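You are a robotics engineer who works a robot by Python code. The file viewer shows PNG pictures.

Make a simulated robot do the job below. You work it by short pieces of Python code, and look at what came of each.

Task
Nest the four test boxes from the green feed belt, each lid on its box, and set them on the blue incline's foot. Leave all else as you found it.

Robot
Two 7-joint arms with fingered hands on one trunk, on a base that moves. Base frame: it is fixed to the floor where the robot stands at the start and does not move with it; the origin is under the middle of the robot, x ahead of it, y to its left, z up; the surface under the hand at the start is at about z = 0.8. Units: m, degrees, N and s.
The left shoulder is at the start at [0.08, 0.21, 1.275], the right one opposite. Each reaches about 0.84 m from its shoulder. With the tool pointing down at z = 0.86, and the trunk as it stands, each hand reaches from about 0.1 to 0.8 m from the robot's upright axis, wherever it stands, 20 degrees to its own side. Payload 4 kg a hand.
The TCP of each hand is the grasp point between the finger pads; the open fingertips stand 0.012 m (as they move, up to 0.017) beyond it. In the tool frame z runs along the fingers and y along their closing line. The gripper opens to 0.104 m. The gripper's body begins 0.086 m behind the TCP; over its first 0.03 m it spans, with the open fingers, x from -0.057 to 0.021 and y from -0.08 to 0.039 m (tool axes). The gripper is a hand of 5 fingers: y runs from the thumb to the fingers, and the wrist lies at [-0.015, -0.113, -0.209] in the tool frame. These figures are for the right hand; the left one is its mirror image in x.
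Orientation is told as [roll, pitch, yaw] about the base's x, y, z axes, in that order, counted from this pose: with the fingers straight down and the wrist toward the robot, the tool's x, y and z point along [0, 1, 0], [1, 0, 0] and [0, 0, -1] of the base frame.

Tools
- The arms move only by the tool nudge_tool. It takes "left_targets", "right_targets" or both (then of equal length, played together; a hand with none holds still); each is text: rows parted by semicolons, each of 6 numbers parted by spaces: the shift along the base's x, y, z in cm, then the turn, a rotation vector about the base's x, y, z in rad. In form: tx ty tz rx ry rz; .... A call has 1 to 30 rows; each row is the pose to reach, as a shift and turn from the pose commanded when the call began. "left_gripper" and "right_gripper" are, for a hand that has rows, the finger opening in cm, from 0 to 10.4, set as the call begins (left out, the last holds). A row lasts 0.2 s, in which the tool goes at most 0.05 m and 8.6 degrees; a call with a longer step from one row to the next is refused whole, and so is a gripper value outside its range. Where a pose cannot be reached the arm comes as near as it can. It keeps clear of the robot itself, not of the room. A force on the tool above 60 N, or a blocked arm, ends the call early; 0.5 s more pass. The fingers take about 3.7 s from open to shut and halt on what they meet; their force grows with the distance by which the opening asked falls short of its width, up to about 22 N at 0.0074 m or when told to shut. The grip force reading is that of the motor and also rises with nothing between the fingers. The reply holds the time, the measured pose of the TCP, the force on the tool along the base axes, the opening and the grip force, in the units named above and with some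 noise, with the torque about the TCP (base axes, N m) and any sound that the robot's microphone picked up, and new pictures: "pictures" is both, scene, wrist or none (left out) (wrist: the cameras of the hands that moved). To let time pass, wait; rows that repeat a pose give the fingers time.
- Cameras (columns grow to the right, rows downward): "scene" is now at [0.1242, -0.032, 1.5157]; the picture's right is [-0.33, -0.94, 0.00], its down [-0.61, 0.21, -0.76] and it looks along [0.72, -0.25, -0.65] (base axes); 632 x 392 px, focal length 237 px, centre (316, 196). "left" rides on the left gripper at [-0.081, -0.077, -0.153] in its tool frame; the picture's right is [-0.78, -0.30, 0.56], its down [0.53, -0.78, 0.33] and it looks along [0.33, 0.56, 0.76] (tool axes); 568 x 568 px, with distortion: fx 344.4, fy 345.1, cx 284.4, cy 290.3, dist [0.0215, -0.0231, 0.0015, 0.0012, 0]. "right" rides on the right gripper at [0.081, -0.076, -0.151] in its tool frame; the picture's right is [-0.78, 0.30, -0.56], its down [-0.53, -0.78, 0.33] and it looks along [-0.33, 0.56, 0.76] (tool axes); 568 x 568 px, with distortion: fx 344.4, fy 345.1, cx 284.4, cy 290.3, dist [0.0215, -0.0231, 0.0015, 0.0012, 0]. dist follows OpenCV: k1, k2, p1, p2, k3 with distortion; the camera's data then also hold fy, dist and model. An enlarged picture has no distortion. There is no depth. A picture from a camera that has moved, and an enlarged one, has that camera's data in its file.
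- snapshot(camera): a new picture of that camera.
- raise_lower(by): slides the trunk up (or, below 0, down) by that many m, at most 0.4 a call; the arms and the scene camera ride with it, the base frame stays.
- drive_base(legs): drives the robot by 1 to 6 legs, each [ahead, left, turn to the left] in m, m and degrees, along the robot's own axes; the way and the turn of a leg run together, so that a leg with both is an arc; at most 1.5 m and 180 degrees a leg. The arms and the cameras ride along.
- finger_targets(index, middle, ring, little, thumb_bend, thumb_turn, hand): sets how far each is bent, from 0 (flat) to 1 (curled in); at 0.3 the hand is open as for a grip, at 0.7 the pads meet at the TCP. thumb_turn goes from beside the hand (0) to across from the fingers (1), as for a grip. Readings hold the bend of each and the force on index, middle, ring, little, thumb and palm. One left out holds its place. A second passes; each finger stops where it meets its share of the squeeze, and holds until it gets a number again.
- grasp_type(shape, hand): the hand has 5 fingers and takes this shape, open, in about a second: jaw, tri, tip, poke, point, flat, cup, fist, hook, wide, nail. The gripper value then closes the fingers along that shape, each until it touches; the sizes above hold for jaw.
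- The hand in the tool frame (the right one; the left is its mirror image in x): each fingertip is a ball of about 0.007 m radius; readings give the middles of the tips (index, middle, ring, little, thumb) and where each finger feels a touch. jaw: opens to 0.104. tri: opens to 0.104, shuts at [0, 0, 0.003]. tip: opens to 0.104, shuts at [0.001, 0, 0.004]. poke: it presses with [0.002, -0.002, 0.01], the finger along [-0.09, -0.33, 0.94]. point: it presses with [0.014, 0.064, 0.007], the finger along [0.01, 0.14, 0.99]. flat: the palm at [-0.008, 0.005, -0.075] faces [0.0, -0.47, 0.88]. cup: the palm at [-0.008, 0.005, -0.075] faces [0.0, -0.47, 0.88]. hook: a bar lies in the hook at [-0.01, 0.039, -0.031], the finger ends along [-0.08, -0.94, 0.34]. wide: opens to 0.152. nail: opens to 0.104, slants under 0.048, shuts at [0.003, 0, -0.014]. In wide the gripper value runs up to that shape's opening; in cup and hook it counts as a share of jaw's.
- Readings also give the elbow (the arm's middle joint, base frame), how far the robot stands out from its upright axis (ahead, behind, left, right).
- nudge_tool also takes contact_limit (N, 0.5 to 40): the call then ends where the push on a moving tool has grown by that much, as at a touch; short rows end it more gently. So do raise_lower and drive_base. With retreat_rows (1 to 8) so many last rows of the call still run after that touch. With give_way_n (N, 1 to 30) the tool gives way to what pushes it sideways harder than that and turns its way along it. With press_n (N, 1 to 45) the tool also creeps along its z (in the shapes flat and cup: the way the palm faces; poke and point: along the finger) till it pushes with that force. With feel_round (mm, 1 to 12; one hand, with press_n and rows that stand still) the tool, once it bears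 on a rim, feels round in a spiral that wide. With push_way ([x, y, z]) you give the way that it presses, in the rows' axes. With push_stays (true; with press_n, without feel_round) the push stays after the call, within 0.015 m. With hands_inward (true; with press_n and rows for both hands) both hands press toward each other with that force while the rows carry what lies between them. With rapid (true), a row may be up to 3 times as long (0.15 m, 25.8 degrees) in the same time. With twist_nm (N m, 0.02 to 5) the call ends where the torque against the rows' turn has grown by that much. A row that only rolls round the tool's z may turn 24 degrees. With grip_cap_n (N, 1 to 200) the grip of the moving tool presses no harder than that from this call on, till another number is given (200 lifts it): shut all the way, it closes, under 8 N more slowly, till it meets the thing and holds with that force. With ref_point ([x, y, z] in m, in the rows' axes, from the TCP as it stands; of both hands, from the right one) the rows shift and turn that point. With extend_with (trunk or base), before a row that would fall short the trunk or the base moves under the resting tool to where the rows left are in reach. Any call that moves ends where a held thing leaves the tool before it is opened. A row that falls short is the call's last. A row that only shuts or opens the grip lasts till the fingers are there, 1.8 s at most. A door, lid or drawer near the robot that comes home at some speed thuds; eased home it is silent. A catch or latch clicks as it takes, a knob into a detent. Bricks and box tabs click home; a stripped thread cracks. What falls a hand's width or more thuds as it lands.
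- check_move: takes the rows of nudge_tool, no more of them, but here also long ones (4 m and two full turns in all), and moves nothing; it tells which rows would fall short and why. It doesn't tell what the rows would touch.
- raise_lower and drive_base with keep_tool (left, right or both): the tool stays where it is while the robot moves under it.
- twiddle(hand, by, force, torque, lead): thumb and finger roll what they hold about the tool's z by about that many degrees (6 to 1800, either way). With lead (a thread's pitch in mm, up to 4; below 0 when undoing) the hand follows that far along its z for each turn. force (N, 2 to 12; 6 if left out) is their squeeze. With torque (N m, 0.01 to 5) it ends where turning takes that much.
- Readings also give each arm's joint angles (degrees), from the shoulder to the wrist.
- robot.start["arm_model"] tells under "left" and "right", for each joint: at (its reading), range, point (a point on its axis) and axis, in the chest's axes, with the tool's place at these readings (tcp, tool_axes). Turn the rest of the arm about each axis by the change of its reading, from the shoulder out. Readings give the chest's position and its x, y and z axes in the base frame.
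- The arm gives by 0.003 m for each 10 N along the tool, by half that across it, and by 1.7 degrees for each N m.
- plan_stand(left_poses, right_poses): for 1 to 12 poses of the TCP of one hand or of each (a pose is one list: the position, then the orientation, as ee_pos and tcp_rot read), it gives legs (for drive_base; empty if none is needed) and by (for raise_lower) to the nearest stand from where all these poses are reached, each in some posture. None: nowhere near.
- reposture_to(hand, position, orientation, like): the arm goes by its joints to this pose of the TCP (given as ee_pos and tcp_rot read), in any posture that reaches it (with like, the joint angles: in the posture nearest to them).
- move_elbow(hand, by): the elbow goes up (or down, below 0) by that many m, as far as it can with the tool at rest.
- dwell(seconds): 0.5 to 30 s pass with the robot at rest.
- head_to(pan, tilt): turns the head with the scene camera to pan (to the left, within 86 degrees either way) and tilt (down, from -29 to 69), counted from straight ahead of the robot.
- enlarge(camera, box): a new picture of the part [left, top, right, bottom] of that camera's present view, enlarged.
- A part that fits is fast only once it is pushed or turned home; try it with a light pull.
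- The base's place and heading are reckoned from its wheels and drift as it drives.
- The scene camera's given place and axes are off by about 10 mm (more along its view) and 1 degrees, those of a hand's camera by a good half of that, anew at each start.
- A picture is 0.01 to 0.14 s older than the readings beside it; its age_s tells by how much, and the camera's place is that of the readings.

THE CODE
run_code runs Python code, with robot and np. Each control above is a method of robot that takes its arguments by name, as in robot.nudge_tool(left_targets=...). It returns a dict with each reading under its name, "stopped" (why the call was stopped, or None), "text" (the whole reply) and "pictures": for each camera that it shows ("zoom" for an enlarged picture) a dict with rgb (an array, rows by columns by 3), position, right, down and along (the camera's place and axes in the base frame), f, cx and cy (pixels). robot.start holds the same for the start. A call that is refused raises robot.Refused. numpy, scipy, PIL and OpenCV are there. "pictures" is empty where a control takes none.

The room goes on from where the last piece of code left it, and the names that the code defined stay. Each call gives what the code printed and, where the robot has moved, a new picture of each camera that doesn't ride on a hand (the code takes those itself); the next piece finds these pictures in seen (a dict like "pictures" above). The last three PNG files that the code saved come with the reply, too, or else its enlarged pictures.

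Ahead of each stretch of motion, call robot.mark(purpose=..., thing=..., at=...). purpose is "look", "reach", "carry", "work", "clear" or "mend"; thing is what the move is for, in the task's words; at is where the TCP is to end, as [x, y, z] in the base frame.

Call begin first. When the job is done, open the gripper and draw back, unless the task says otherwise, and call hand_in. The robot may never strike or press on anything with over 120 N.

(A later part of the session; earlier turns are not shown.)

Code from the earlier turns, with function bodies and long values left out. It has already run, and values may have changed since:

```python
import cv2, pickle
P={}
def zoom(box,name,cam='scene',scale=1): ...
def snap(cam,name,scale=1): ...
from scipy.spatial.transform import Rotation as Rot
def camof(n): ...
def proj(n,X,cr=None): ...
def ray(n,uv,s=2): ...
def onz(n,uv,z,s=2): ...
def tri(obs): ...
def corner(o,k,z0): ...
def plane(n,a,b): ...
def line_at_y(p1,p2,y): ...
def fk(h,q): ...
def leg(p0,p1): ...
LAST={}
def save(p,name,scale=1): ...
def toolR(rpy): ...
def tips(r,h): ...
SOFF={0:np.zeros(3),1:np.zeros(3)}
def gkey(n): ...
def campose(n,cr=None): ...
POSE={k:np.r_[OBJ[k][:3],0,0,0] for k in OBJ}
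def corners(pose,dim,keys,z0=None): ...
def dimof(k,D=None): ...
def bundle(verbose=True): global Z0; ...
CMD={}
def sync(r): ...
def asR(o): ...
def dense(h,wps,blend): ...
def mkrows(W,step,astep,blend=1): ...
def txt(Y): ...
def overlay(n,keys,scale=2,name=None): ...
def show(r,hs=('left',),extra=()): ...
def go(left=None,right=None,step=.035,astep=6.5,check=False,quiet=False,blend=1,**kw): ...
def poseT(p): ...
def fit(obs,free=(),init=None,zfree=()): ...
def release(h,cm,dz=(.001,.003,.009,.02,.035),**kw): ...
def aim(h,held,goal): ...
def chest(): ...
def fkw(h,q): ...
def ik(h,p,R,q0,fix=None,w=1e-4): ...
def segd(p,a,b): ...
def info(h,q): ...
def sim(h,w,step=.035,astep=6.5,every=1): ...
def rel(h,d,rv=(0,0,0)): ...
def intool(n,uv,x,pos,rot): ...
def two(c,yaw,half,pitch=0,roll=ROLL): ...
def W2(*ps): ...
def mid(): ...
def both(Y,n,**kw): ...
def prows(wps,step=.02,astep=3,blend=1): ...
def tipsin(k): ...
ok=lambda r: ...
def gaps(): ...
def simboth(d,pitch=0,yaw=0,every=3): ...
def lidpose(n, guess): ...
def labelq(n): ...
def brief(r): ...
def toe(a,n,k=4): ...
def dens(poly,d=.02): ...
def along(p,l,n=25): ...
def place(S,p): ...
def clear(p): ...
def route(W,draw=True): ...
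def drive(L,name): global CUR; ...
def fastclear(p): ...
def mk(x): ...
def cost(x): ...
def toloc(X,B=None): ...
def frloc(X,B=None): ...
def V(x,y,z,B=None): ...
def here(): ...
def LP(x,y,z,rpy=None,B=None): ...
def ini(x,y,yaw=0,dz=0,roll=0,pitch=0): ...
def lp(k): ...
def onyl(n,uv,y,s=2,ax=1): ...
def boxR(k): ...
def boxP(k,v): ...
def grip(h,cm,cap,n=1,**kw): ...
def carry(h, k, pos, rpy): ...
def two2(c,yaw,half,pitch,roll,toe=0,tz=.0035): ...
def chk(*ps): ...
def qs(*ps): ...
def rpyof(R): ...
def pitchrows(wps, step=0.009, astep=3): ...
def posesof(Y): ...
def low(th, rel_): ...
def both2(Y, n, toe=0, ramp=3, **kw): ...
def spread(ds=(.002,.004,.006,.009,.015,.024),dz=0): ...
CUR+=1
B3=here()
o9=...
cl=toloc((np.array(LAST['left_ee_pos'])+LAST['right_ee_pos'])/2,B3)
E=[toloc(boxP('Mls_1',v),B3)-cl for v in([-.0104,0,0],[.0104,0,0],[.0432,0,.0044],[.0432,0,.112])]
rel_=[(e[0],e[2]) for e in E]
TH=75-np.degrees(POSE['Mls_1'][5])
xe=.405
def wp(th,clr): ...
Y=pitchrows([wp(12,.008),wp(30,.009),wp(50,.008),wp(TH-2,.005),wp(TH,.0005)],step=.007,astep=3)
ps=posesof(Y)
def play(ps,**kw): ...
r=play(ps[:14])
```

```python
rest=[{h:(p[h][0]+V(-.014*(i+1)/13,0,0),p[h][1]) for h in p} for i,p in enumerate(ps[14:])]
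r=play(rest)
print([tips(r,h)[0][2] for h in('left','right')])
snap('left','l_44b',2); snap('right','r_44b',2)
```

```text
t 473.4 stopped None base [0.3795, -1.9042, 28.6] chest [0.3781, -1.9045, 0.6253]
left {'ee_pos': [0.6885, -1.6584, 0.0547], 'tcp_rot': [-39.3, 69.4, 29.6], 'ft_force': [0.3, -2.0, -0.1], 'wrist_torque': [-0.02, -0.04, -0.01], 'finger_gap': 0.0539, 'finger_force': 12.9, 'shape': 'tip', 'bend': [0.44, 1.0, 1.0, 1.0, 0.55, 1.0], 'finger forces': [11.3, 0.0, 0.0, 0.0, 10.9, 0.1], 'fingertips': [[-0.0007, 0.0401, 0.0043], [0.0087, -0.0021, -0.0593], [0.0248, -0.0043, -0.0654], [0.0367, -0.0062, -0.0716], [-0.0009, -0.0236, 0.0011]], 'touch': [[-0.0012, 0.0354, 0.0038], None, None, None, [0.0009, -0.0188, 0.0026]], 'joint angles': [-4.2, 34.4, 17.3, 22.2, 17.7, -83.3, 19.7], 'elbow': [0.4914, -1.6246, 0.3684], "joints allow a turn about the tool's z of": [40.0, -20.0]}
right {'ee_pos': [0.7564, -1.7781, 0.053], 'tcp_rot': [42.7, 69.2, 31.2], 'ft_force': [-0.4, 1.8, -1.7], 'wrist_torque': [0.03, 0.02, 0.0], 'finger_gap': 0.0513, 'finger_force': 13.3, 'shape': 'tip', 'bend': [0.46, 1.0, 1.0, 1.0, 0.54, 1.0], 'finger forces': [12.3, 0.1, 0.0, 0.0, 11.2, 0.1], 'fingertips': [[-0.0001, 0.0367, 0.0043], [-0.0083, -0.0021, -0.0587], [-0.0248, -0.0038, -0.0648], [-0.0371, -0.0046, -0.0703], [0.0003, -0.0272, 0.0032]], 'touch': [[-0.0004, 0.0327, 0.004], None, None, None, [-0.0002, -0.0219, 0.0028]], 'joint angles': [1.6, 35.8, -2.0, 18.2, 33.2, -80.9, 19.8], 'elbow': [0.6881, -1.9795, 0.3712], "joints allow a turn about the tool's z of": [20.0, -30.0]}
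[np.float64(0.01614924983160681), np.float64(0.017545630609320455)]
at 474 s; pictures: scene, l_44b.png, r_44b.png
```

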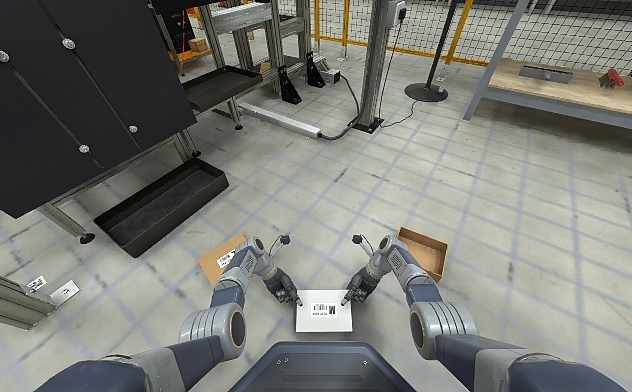

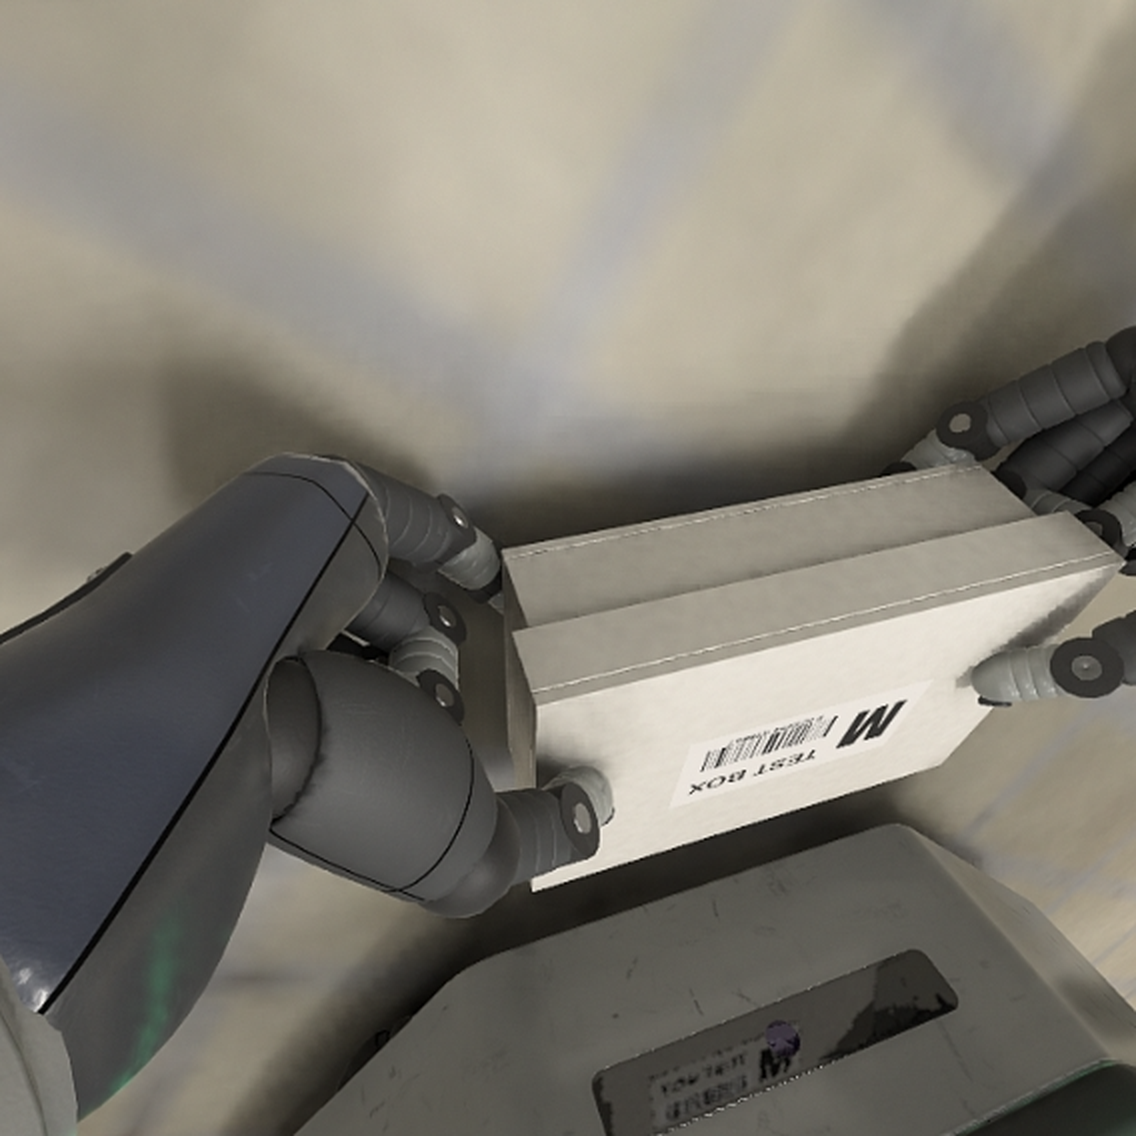

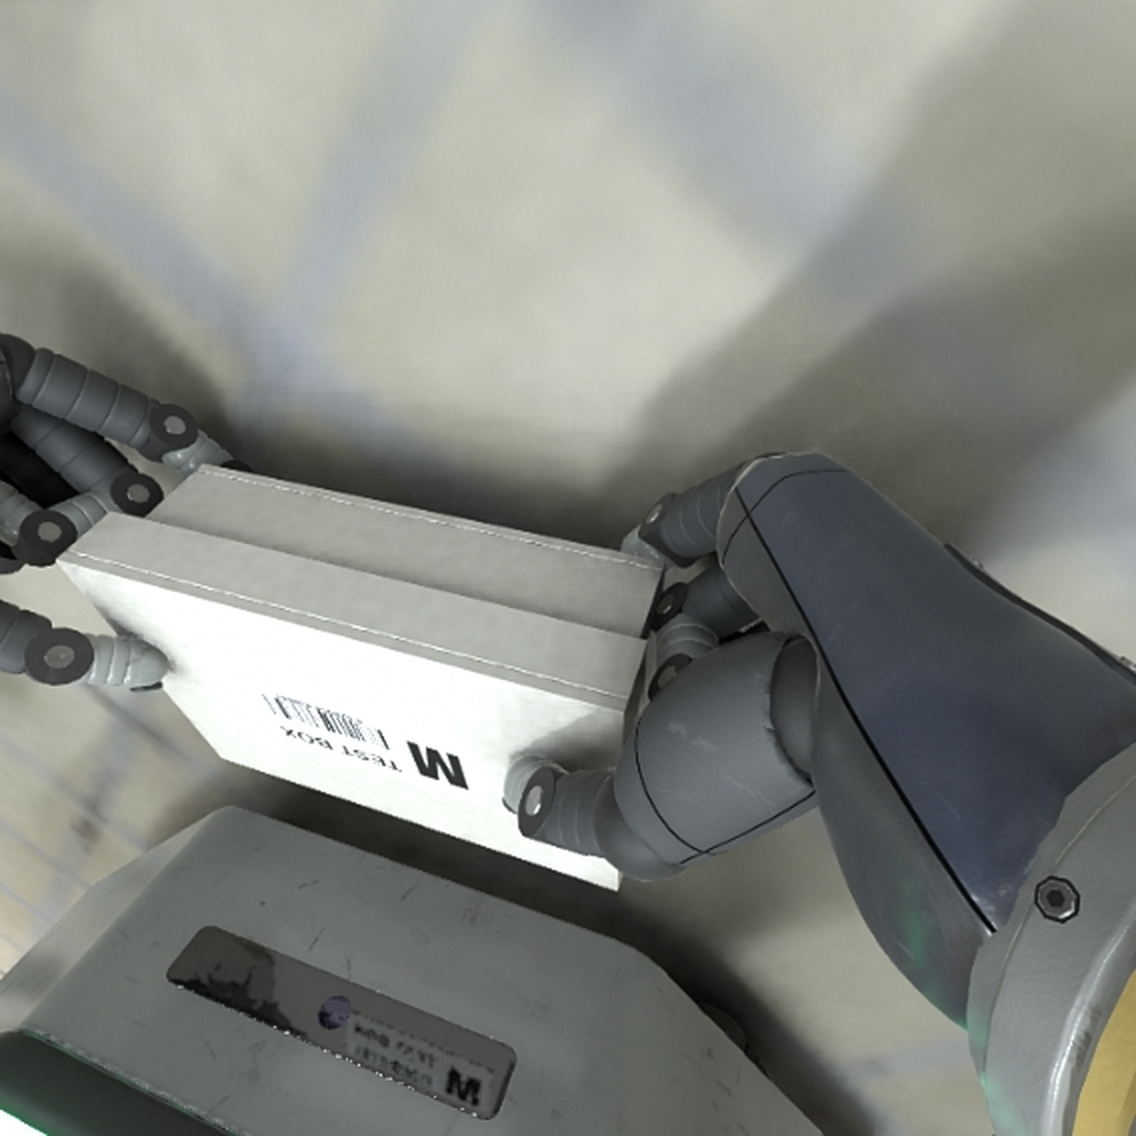

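```python
r=robot.nudge_tool(left_targets=txt(np.zeros((1,6))),right_targets=txt(np.zeros((1,6))),left_gripper=7.6,right_gripper=7.6); brief(r)
r=go(left=[rel('left',V(0,.036,.001))],right=[rel('right',V(0,-.05,.001))],step=.013); 
snap('left','l_45b',2); snap('right','r_45b',1)
```

```text
t 478.9 None [0.3795, -1.9042, 28.6]
  left [-0.6, 0.3, -0.3] ff 0.2 0.1 bend [0.4, 0.4, 0.99] tips [-0.0001, 0.0459, 0.0035] [-0.0004, -0.0456, 0.0035] touch [None, None]
  right [0.1, -1.1, 5.8] ff 6.6 0.1 bend [0.37, 0.39, 0.99] tips [-0.0007, 0.0511, 0.0024] [0.0005, -0.0458, 0.0034] touch [[-0.0047, 0.0559, 0.0089], None]
t 480.6 stopped None base [0.3795, -1.9042, 28.6] chest [0.3778, -1.9046, 0.6253]
left {'ee_pos': [0.6724, -1.6257, 0.0559], 'tcp_rot': [-39.1, 69.5, 29.8], 'ft_force': [0.4, 0.0, 0.8], 'wrist_torque': [0.01, -0.04, 0.01], 'finger_gap': 0.0763, 'finger_force': 0.1, 'shape': 'tip', 'bend': [0.4, 0.93, 0.95, 0.96, 0.4, 0.99], 'finger forces': [0.0, 0.0, 0.0, 0.0, 0.0, 0.0], 'fingertips': [[-0.0001, 0.0459, 0.0035], [0.0089, -0.0037, -0.0475], [0.0252, -0.0066, -0.0557], [0.0359, -0.0094, -0.0626], [-0.0004, -0.0456, 0.0035]], 'joint angles': [1.2, 35.1, 16.5, 21.2, 15.7, -84.9, 16.2], 'elbow': [0.4863, -1.6114, 0.3717], "joints allow a turn about the tool's z of": [30.0, -20.0]}
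right {'ee_pos': [0.7813, -1.8197, 0.0572], 'tcp_rot': [42.6, 69.3, 31.2], 'ft_force': [-0.8, 3.1, 3.9], 'wrist_torque': [0.21, 0.0, 0.02], 'finger_gap': 0.0849, 'finger_force': 0.1, 'shape': 'tip', 'bend': [0.35, 0.93, 0.95, 0.96, 0.39, 0.99], 'finger forces': [4.4, 0.0, 0.0, 0.0, 0.0, 0.0], 'fingertips': [[-0.001, 0.0516, 0.0044], [-0.0091, -0.0044, -0.0469], [-0.0248, -0.0073, -0.0549], [-0.0367, -0.0074, -0.0623], [0.0005, -0.0458, 0.0034]], 'touch': [[-0.0059, 0.0578, 0.0093], None, None, None, None], 'joint angles': [8.4, 37.2, -2.9, 16.9, 30.7, -83.7, 15.2], 'elbow': [0.7029, -1.9934, 0.374], "joints allow a turn about the tool's z of": [20.0, -20.0]}
at 481 s; pictures: scene, l_45b.png, r_45b.png
```

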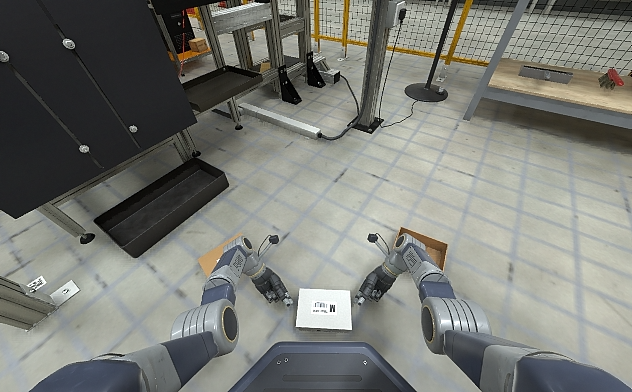

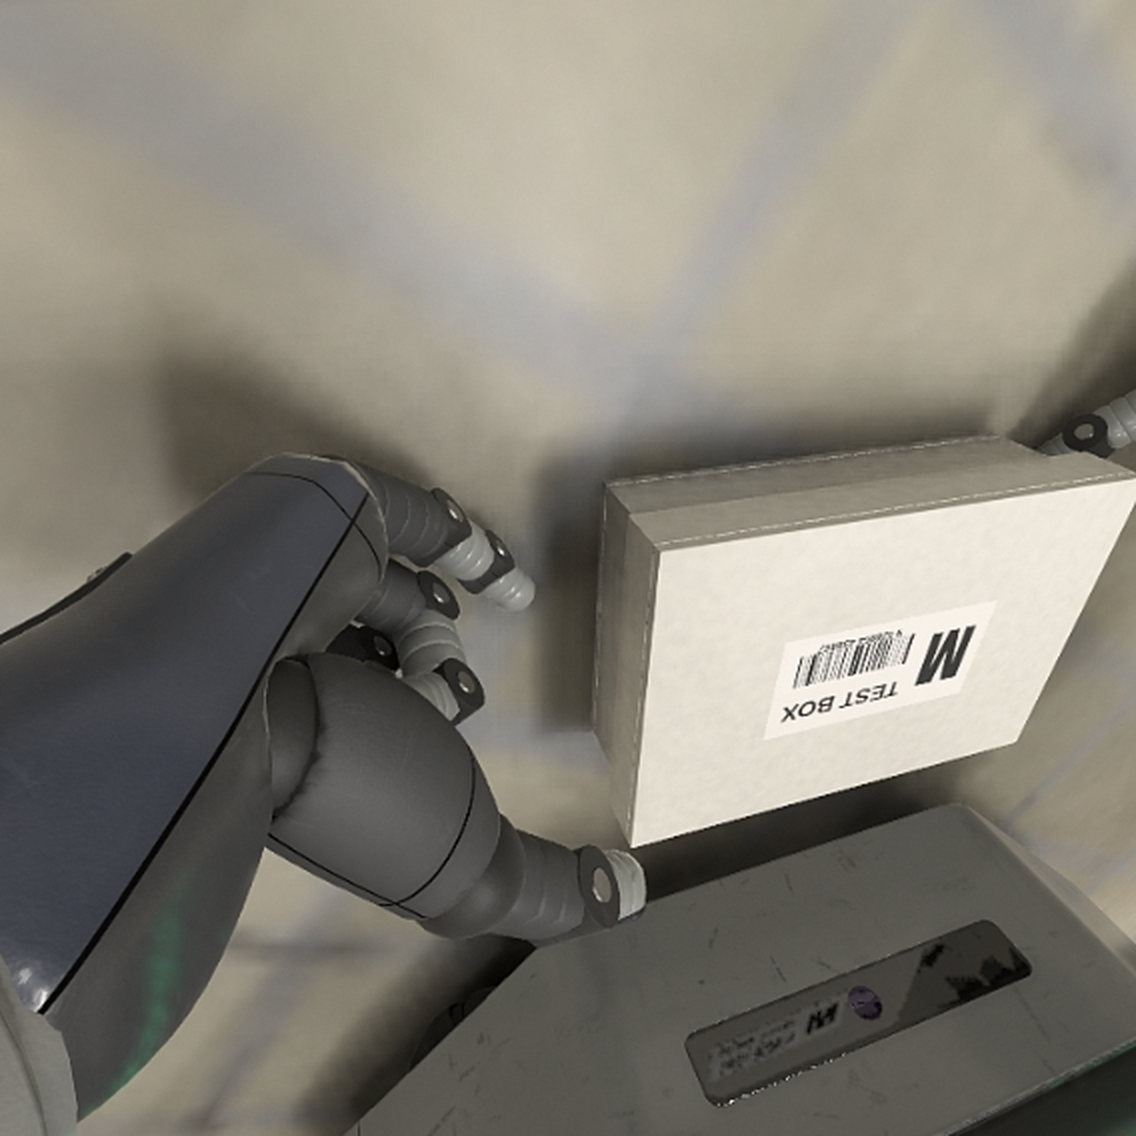

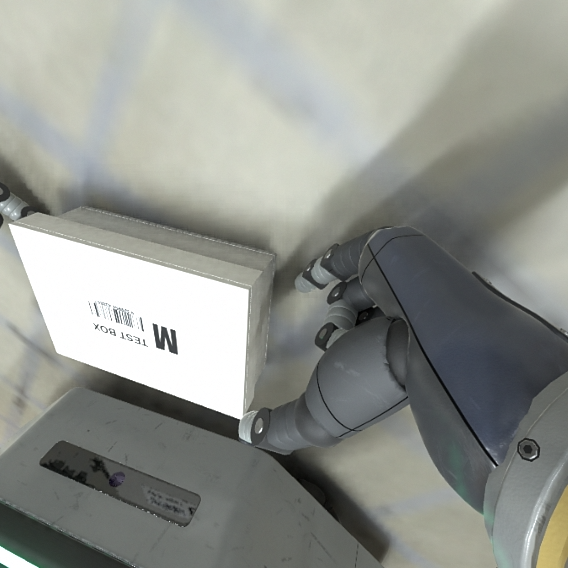

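```python
robot.mark(purpose='mend',thing='lid of the medium test box',at=frloc([.37,0,.05],B3).tolist())
h0=here()[2]
ps=[two2(frloc([.395,-.005,.085],B3),h0,.12,62,40),two2(frloc([.46,0,.125],B3),h0,.14,25,28),two2(frloc([.51,0,.125],B3),h0,.15,0,15)]
r=go(**W2(*ps))
zoom([170,200,480,350],'z46',scale=2)
names=['l%d'%i for i in range(1,33)]
ims=[cv2.putText(cv2.resize(np.ascontiguousarray(P[n]['rgb']),(230,230)),n,(5,20),0,.7,(255,0,0),2) for n in names]
cv2.imwrite('mont.png',np.vstack([np.hstack(ims[i:i+8]) for i in range(0,32,8)])[...,::-1])
```

```text
t 484.8 stopped None base [0.3795, -1.9042, 28.6] chest [0.3776, -1.9047, 0.6253]
left {'ee_pos': [0.7542, -1.5274, 0.1289], 'tcp_rot': [-14.9, 0.0, 28.6], 'ft_force': [0.3, 1.1, 0.2], 'wrist_torque': [-0.01, 0.03, -0.01], 'finger_gap': 0.0763, 'finger_force': 0.0, 'shape': 'tip', 'bend': [0.4, 0.93, 0.95, 0.96, 0.4, 0.99], 'finger forces': [0.0, 0.1, 0.0, 0.1, 0.0, 0.0], 'fingertips': [[-0.0001, 0.0459, 0.0035], [0.0089, -0.0037, -0.0475], [0.0252, -0.0066, -0.0557], [0.0359, -0.0094, -0.0626], [-0.0004, -0.0456, 0.0035]], 'joint angles': [-8.5, 7.2, 11.5, 79.4, 16.4, -50.3, -4.7], 'elbow': [0.3668, -1.6828, 0.3258], "joints allow a turn about the tool's z of": [120.0, -150.0]}
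right {'ee_pos': [0.901, -1.7931, 0.1293], 'tcp_rot': [15.0, -0.2, 28.8], 'ft_force': [0.0, 0.3, 0.2], 'wrist_torque': [0.05, -0.01, 0.03], 'finger_gap': 0.0777, 'finger_force': 0.1, 'shape': 'tip', 'bend': [0.41, 0.93, 0.95, 0.96, 0.39, 0.99], 'finger forces': [0.1, 0.0, 0.0, 0.0, 0.0, 0.1], 'fingertips': [[0.0, 0.0447, 0.0044], [-0.0091, -0.0044, -0.0469], [-0.0248, -0.0073, -0.0549], [-0.0367, -0.0074, -0.0623], [-0.0005, -0.0456, 0.004]], 'joint angles': [8.8, 7.4, -7.7, 79.0, 17.8, -49.6, -3.0], 'elbow': [0.5669, -2.0477, 0.3275], "joints allow a turn about the tool's z of": [150.0, -120.0]}
at 485 s; pictures: scene, z46.png, mont.png
```

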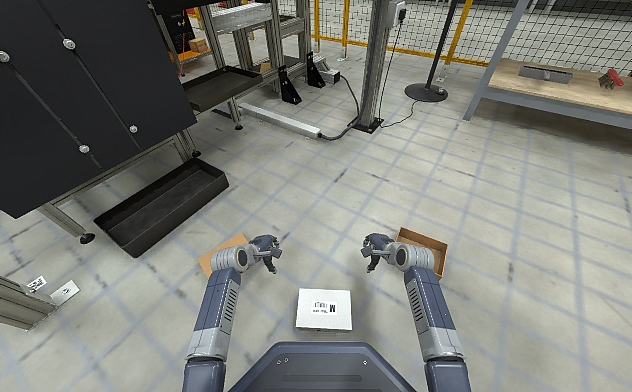

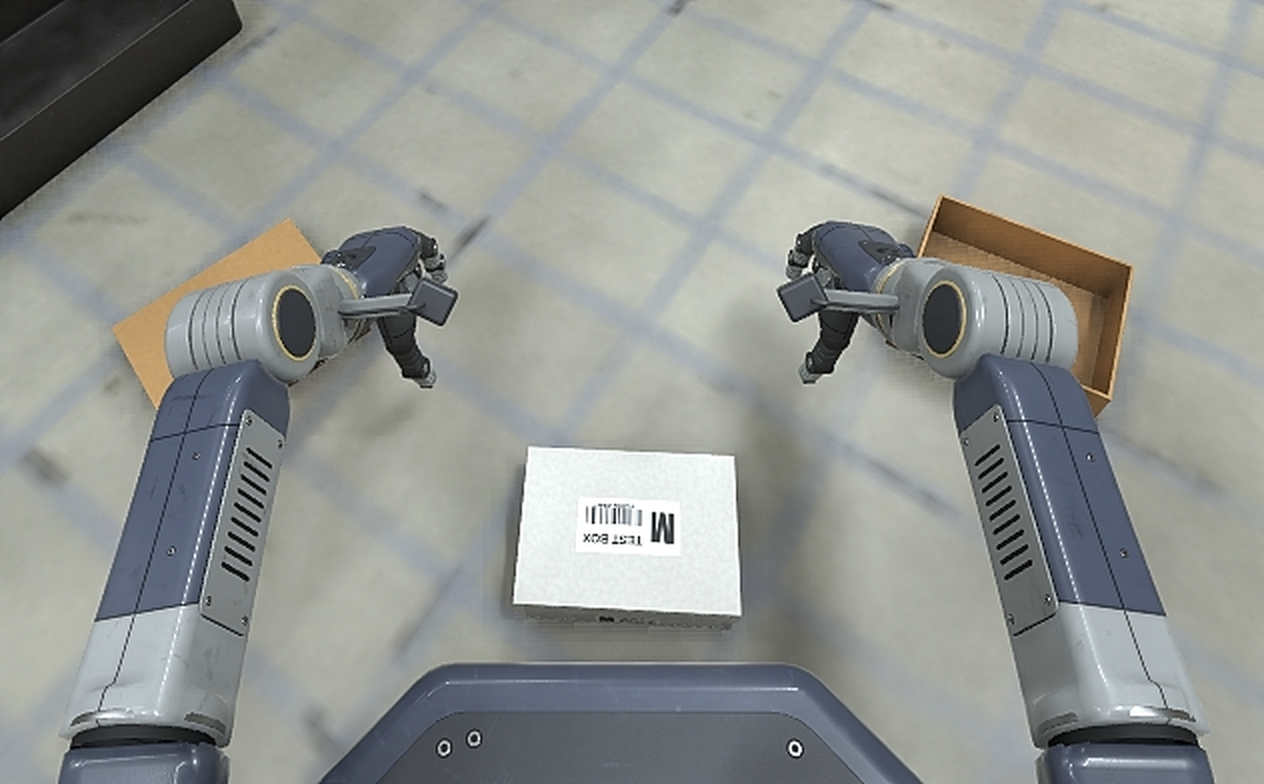

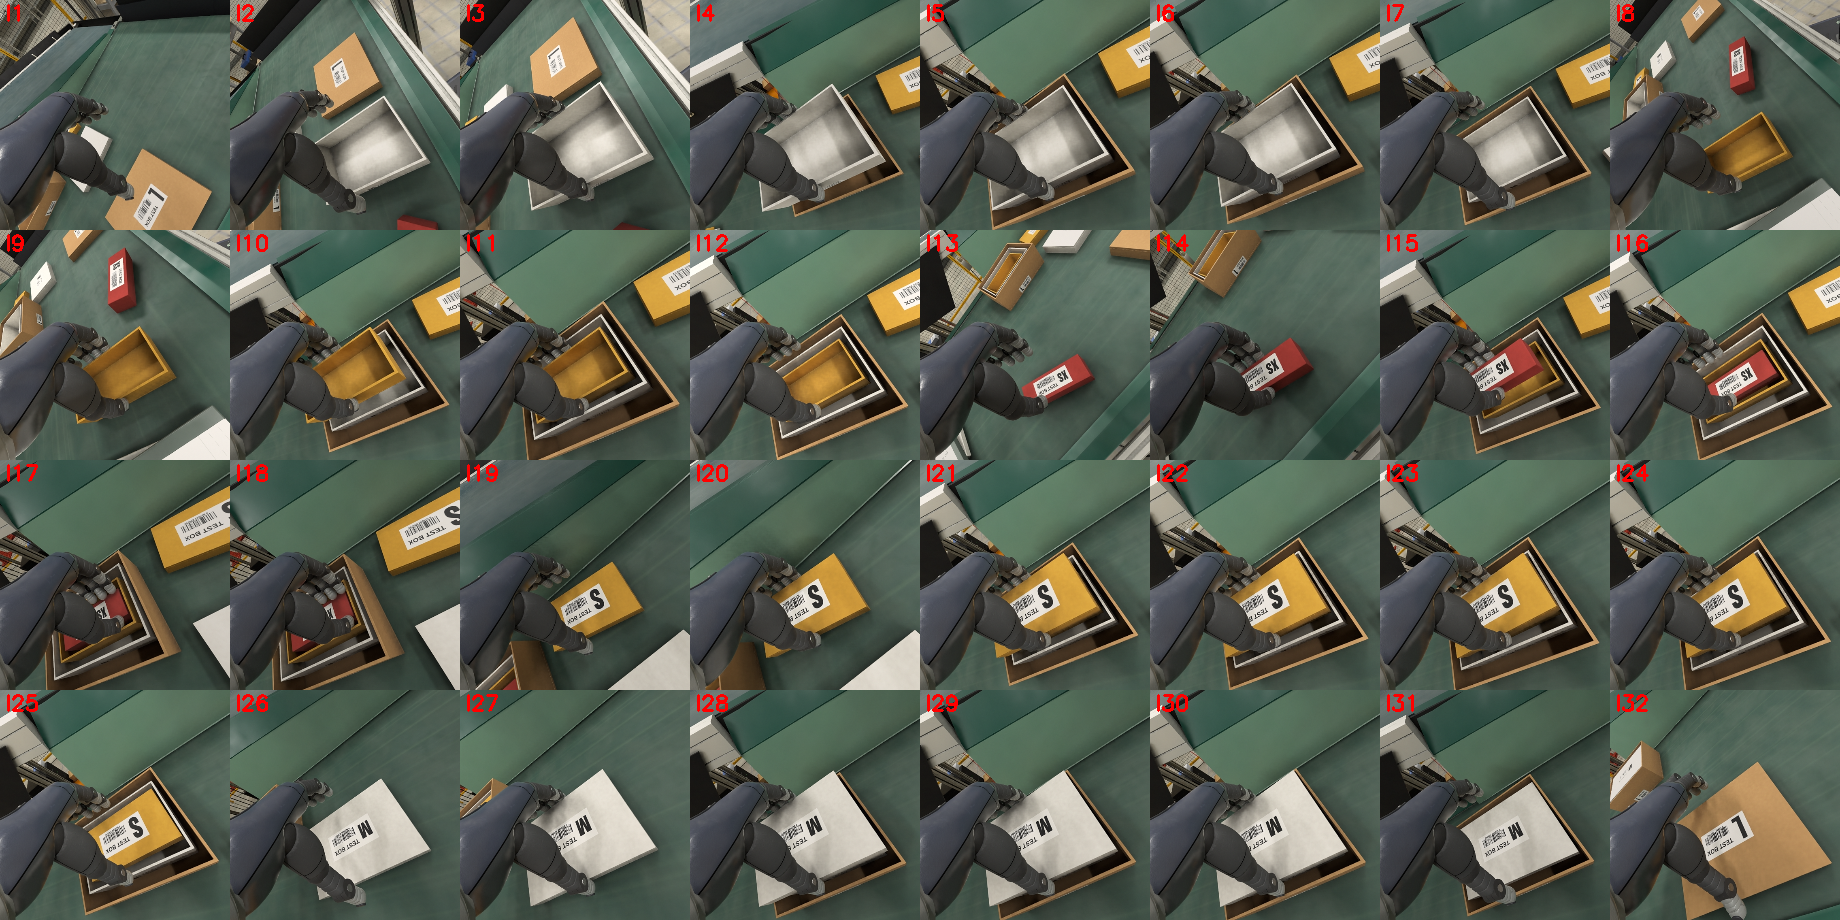

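```python
fit({'Ml_v':{'z46':{'tFL':(528,447),'tFR':(735,456),'tNL':(513,603),'tNR':(742,615)}}},init={'Ml_v':ini(.37,-.01,-2,.0328)}); lp('Ml_v')
r=robot.drive_base(legs=[[-.155,-.015,0]]); CUR+=1; SOFF[CUR]=np.zeros(3); sync(r); show(r,()); B4=here()
for h in('left','right'): r=robot.grasp_type(shape='wide',hand=h)
ym=np.degrees(POSE['Ml_v'][2]); pg=boxP('Ml_v',[0,-.008,.0208-.008])
robot.mark(purpose='mend',thing='lid of the medium test box',at=pg.tolist())
r=go(left=[LP(.515,.10,.125,[-10,0,0]),(pg+[0,0,.04],[0,0,ym])],right=[LP(.51,-.19,.12,[32,0,0]),LP(.51,-.20,.11,[40,0,0])],left_gripper=14,right_gripper=13.4)
snap('left','l_47',2); snap('right','r_47',2)
```

```text
[('Ml_v', 'z46', 0.8)]
Ml_v [ 0.7113 -1.7338  0.0328] rpy [ 0.   0.  25.9] sd [0.0017 0.0017 0.0002] [0.06 0.06 0.28]
Ml_v local [ 0.3729 -0.0093  0.0328] roll,pitch,yaw [ 0.   0.  -2.7]
t 486.4 stopped None base [0.2535, -1.9885, 28.6] chest [0.2554, -1.9881, 0.6257]
t 490.3 stopped None base [0.2533, -1.9887, 28.6] chest [0.2556, -1.9886, 0.6257]
left {'ee_pos': [0.718, -1.7398, 0.0871], 'tcp_rot': [0.0, -0.1, 25.8], 'ft_force': [-0.5, 0.2, -0.2], 'wrist_torque': [-0.01, 0.02, -0.02], 'finger_gap': 0.1394, 'finger_force': 0.1, 'shape': 'wide', 'bend': [0.19, 0.2, 0.18, 0.06, 0.0, 1.0], 'finger forces': [0.0, 0.1, 0.1, 0.0, 0.0, 0.0], 'fingertips': [[-0.0061, 0.0775, -0.0088], [0.0104, 0.0767, -0.0079], [0.028, 0.077, -0.0127], [0.0442, 0.0728, -0.0318], [-0.0002, -0.0779, -0.0082]], 'joint angles': [-29.6, 20.6, -0.4, 57.8, -22.1, -46.7, 38.0], 'elbow': [0.3122, -1.7674, 0.3393], "joints allow a turn about the tool's z of": [100.0, -70.0]}
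right {'ee_pos': [0.7954, -1.92, 0.1096], 'tcp_rot': [40.0, 0.3, 28.4], 'ft_force': [-0.3, -0.1, -0.2], 'wrist_torque': [0.0, -0.01, 0.02], 'finger_gap': 0.133, 'finger_force': 0.0, 'shape': 'wide', 'bend': [0.21, 0.22, 0.2, 0.12, 0.0, 1.0], 'finger forces': [0.0, 0.0, 0.1, 0.1, 0.0, 0.0], 'fingertips': [[0.0065, 0.0744, -0.007], [-0.0111, 0.0736, -0.0053], [-0.0266, 0.0751, -0.0093], [-0.0435, 0.0702, -0.0293], [0.0, -0.0733, -0.0069]], 'joint angles': [21.4, 13.3, 2.1, 59.8, 55.1, -59.2, -33.6], 'elbow': [0.4732, -2.125, 0.3277], "joints allow a turn about the tool's z of": [140.0, -50.0]}
at 490 s; pictures: scene, l_47.png, r_47.png
```

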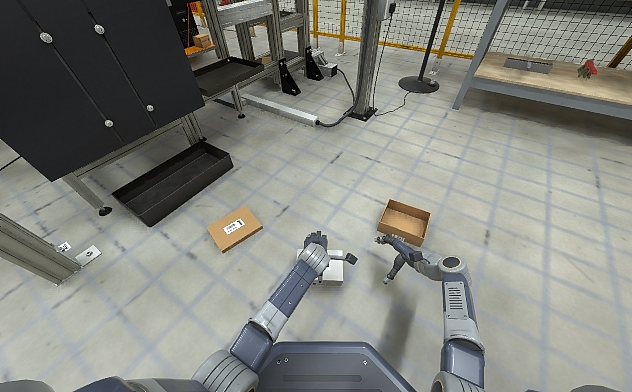

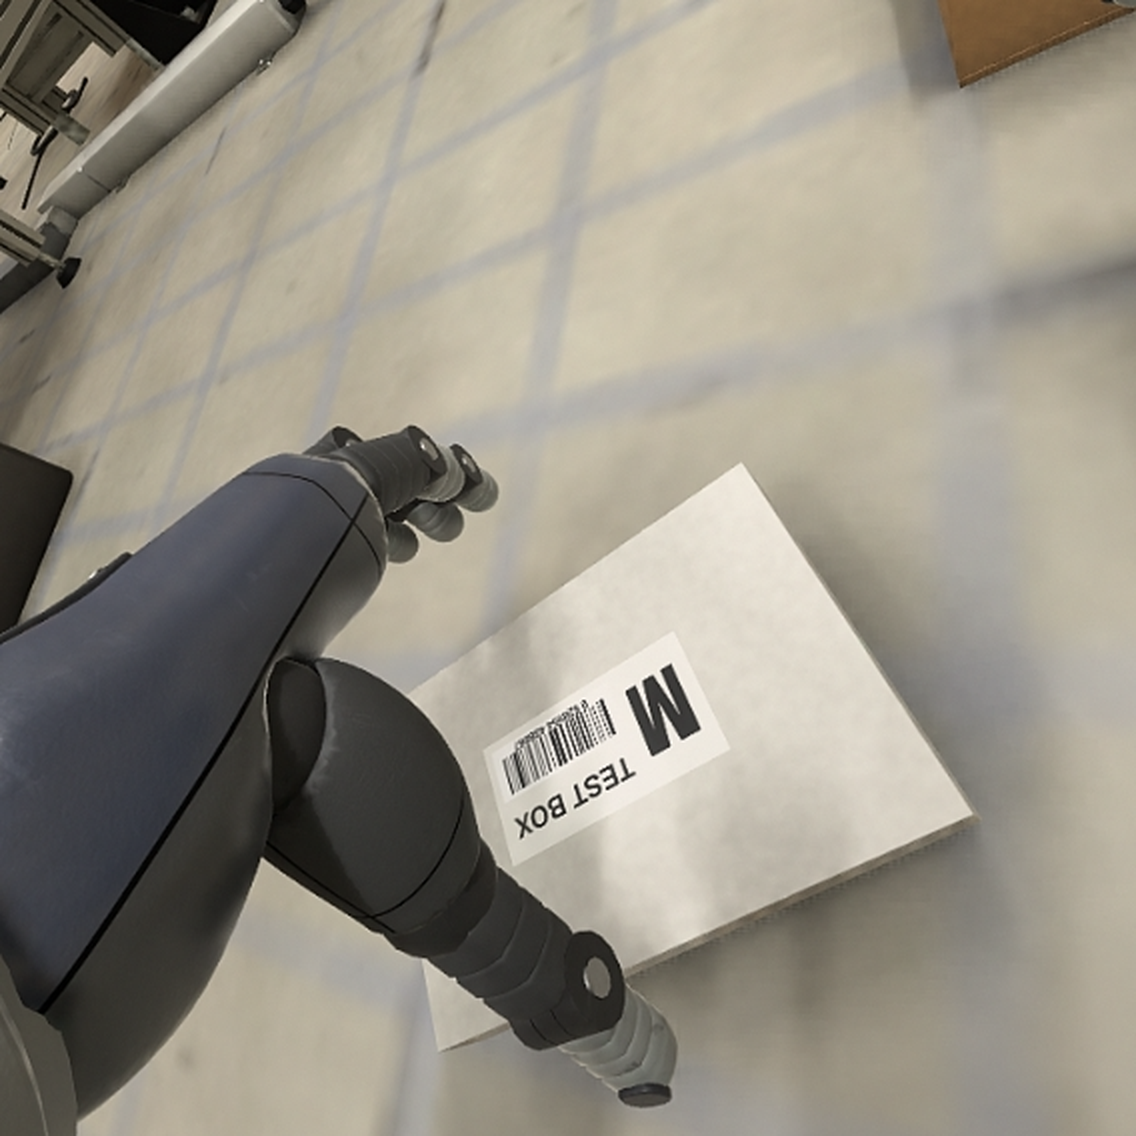

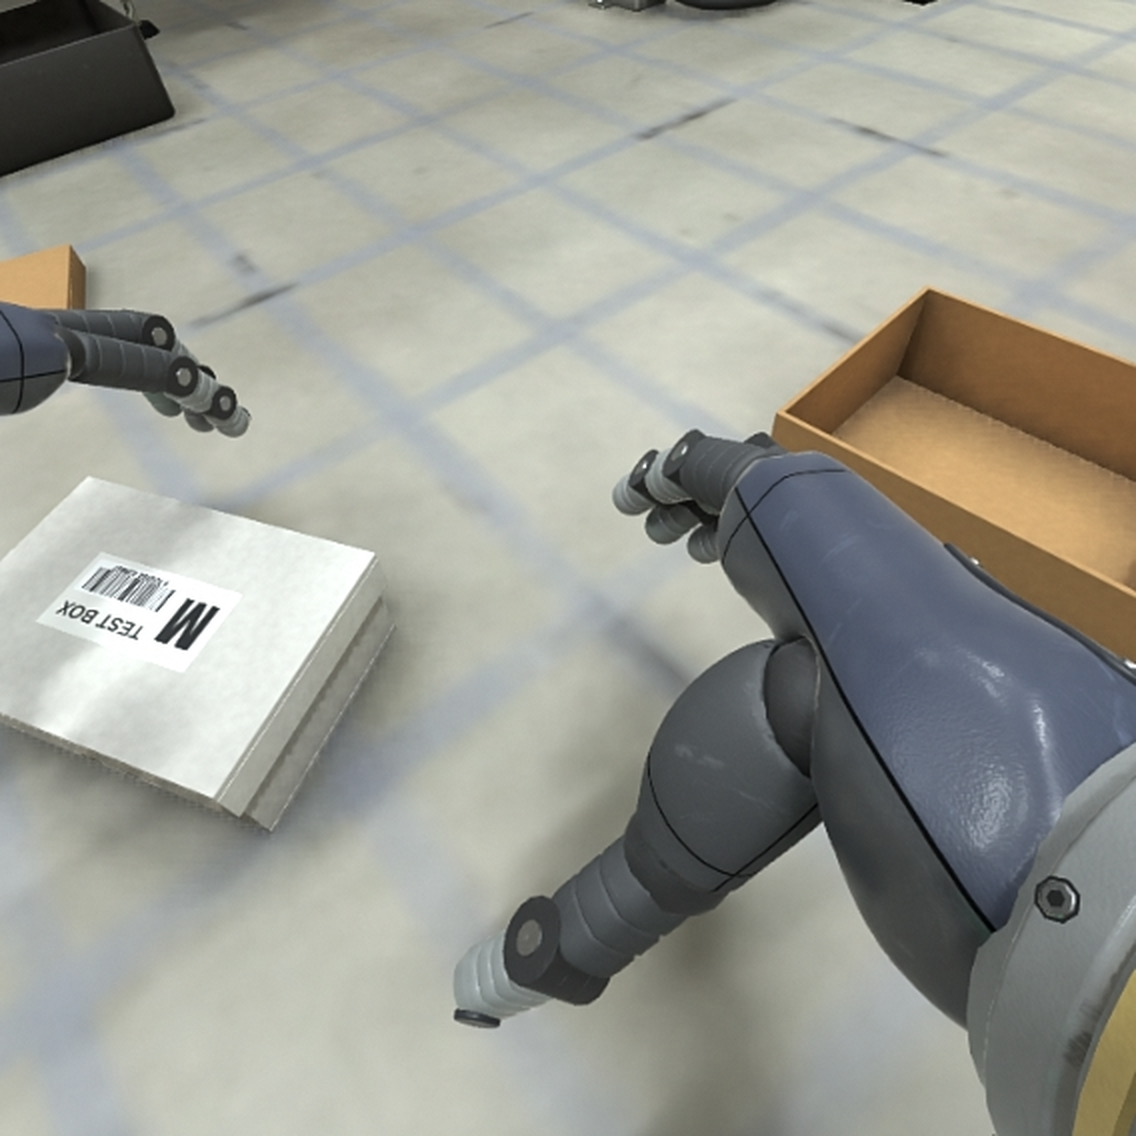

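```python
fit({'Ml_v':{'l_47':{'tFR':(741,462),'tNR':(974,813),'tNL':(439,1051)},'r_47':{'tFL':(87,476),'tFR':(375,553),'tNR':(213,798),'bNR':(241,817)}}},free=('Ml_v',)); lp('Ml_v')
POSE['Ml_v'][4:]=0
ym=np.degrees(POSE['Ml_v'][2]); pg=boxP('Ml_v',[0,-.008,.0208-.0085])
r=go(left=[(pg+[0,0,.015],[0,0,ym]),(pg,None)],step=.014,left_gripper=13.2)
r=grip('left',10.0,7,n=3)
snap('left','l_48',1); zoom([0,170,250,420],'r_48z',cam='right',scale=2)
```

```text
[('Ml_v', 'l_47', 1.1), ('Ml_v', 'r_47', 1.3)]
Ml_v [ 0.7114 -1.7343  0.0336] rpy [ 0.02 -0.11 25.94] sd [0.0007 0.0009 0.0008] [0.26 0.36 0.13]
Ml_v local [0.524  0.004  0.0336] roll,pitch,yaw [ 0.02 -0.11 -2.66]
t 491.8 stopped None base [0.2533, -1.9887, 28.6] chest [0.2556, -1.9886, 0.6257]
left {'ee_pos': [0.715, -1.7413, 0.0468], 'tcp_rot': [0.0, -0.1, 25.7], 'ft_force': [0.4, -0.9, 0.4], 'wrist_torque': [0.0, 0.0, 0.0], 'finger_gap': 0.1318, 'finger_force': 0.0, 'shape': 'wide', 'bend': [0.22, 0.22, 0.21, 0.13, 0.0, 1.0], 'finger forces': [0.1, 0.0, 0.1, 0.0, 0.0, 0.0], 'fingertips': [[-0.0059, 0.073, -0.0059], [0.0107, 0.0745, -0.0047], [0.0275, 0.0739, -0.0076], [0.0433, 0.069, -0.028], [-0.0005, -0.0732, -0.0064]], 'joint angles': [-29.7, 22.1, -0.5, 47.9, -25.9, -39.1, 43.4], 'elbow': [0.3179, -1.7714, 0.342], "joints allow a turn about the tool's z of": [80.0, -50.0]}
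t 493.1 stopped None base [0.2533, -1.9887, 28.6] chest [0.2549, -1.9894, 0.6261]
left {'ee_pos': [0.7158, -1.7412, 0.0489], 'tcp_rot': [-0.1, 0.0, 25.7], 'ft_force': [-1.4, -1.0, 4.3], 'mean force': [-0.28, 0.01, 2.38], 'wrist_torque': [-0.08, 0.08, 0.02], 'finger_gap': 0.106, 'finger_force': 6.8, 'shape': 'wide', 'bend': [0.25, 0.28, 0.28, 0.37, 0.16, 0.97], 'finger forces': [8.6, 1.9, 0.9, 0.0, 11.5, 0.1], 'fingertips': [[-0.0063, 0.0654, 0.0], [0.0115, 0.0627, 0.002], [0.0286, 0.0627, -0.0024], [0.0422, 0.0512, -0.0164], [0.0006, -0.0671, -0.0012]], 'touch': [[-0.0061, 0.0572, -0.0073], [0.0108, 0.0571, 0.0016], [0.0276, 0.0571, -0.0029], None, [-0.0004, -0.0588, -0.0054]], 'joint angles': [-29.7, 22.1, -0.5, 48.2, -25.5, -39.5, 42.9], 'elbow': [0.3185, -1.7676, 0.3427], "joints allow a turn about the tool's z of": [80.0, -50.0]}
at 493 s; pictures: scene, l_48.png, r_48z.png
```

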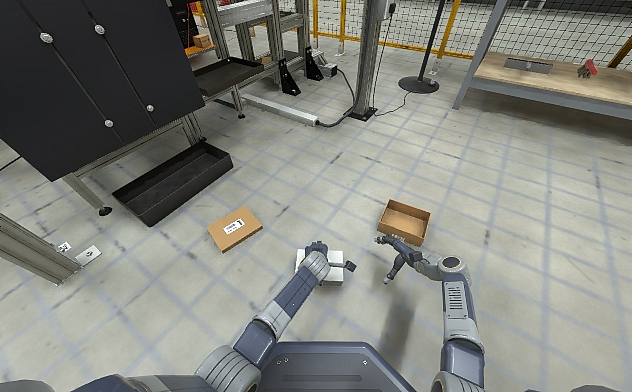

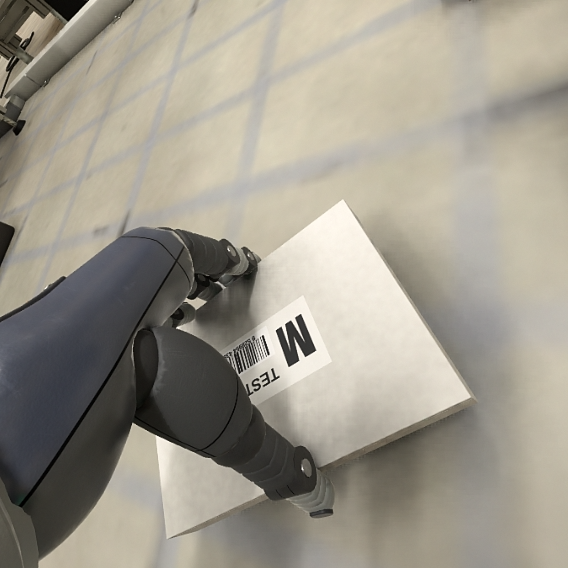

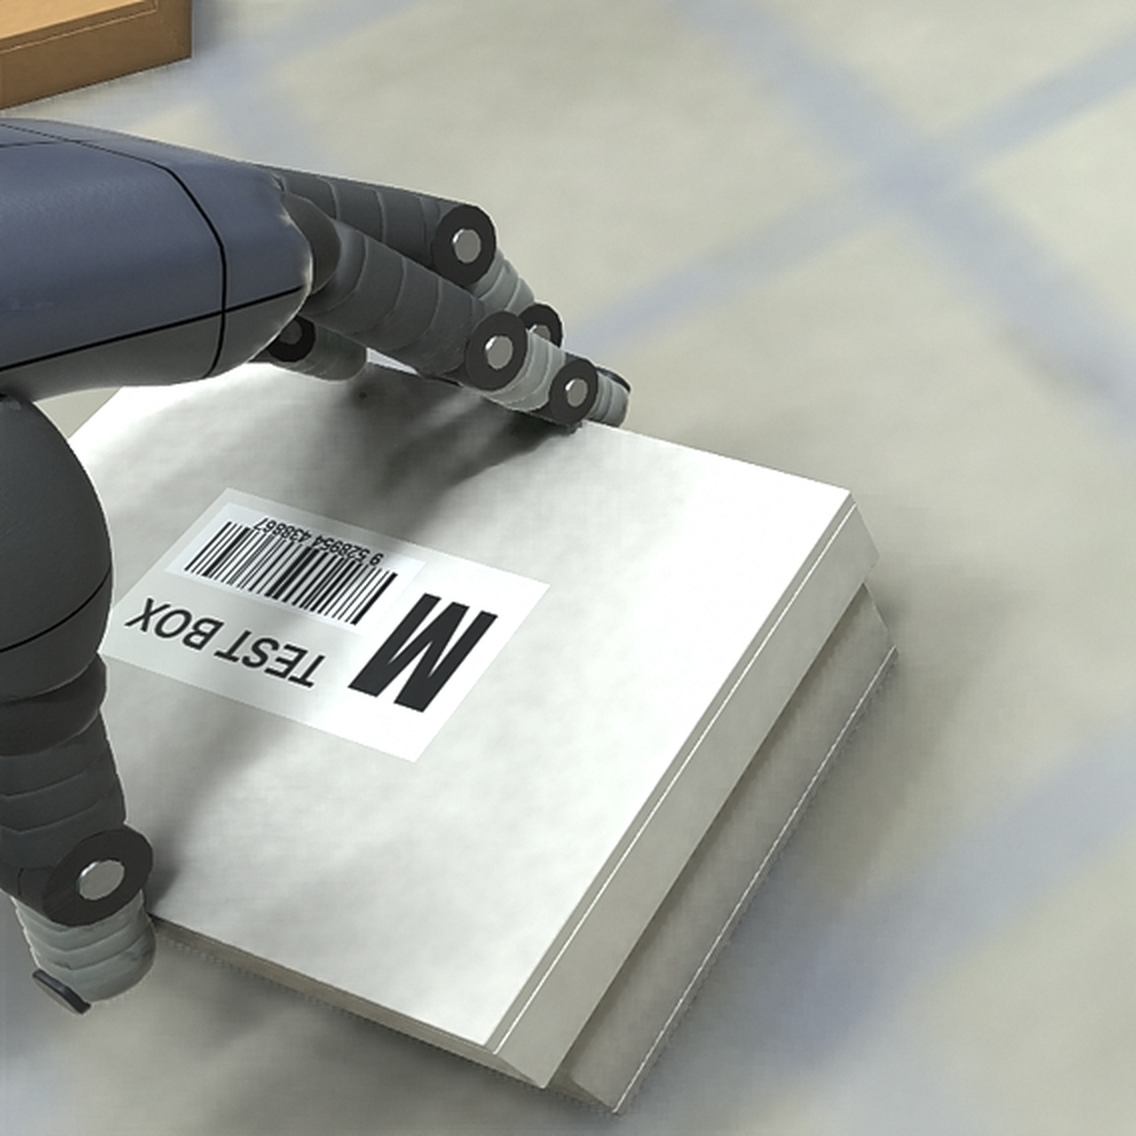

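```python
r=go(left=[rel('left',[0,0,.034])],step=.005)
assert not r['stopped'] and r['left_finger forces'][4]>2
r=go(left=[rel('left',V(0,.02,.01)),rel('left',V(-.02,.25,.015))],step=.025)
snap('left','l_49',1); zoom([0,170,250,420],'r_49z',cam='right',scale=2); zoom([277,233,367,295],'z49',scale=2)
```

```text
t 494.9 stopped stopped in row 8 (left hand): the held thing left the tool; the commanded pose is now the measured one base [0.2533, -1.9887, 28.6] chest [0.2551, -1.9893, 0.626]
left {'ee_pos': [0.7163, -1.7395, 0.0767], 'tcp_rot': [0.0, -0.1, 25.7], 'ft_force': [-0.8, -0.7, -0.2], 'wrist_torque': [0.03, -0.01, 0.03], 'finger_gap': 0.096, 'finger_force': 0.1, 'shape': 'wide', 'bend': [0.32, 0.32, 0.31, 0.33, 0.34, 0.98], 'finger forces': [0.0, 0.0, 0.1, 0.1, 0.1, 0.0], 'fingertips': [[-0.0064, 0.0561, 0.0041], [0.0107, 0.0566, 0.0032], [0.0263, 0.0571, -0.0006], [0.0418, 0.0538, -0.0181], [-0.0005, -0.0579, 0.0015]], 'joint angles': [-29.6, 20.8, -0.5, 55.5, -23.0, -44.8, 39.3], 'elbow': [0.3108, -1.7685, 0.3363], "joints allow a turn about the tool's z of": [90.0, -60.0]}
stopped in row 8 (left hand) the held thing left the tool; the commanded pose is now the measured one
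Traceback (most recent call last):
  File "code170", line 2, in <module>
    assert not r['stopped'] and r['left_finger forces'][4]>2
           ^^^^^^^^^^^^^^^^^^^^^^^^^^^^^^^^^^^^^^^^^^^^^^^^^
AssertionError
at 495 s; pictures: scene
```

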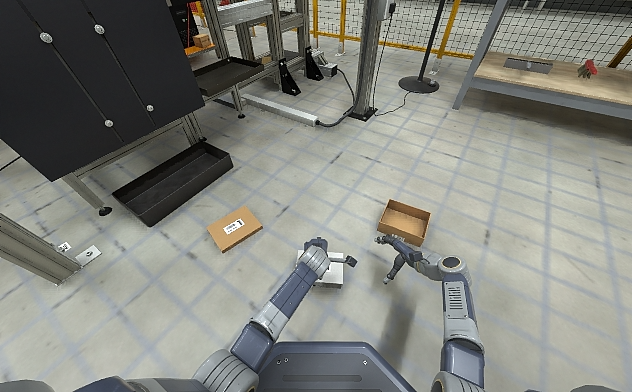

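```python
snap('left','l_49',2); zoom([0,200,250,450],'r_49z',cam='right',scale=2)
cv2.imwrite('old.png',np.hstack([P['l27']['rgb'],P['l28']['rgb']])[...,::-1])
```

```text
at 495 s; pictures: l_49.png, r_49z.png, old.png
```

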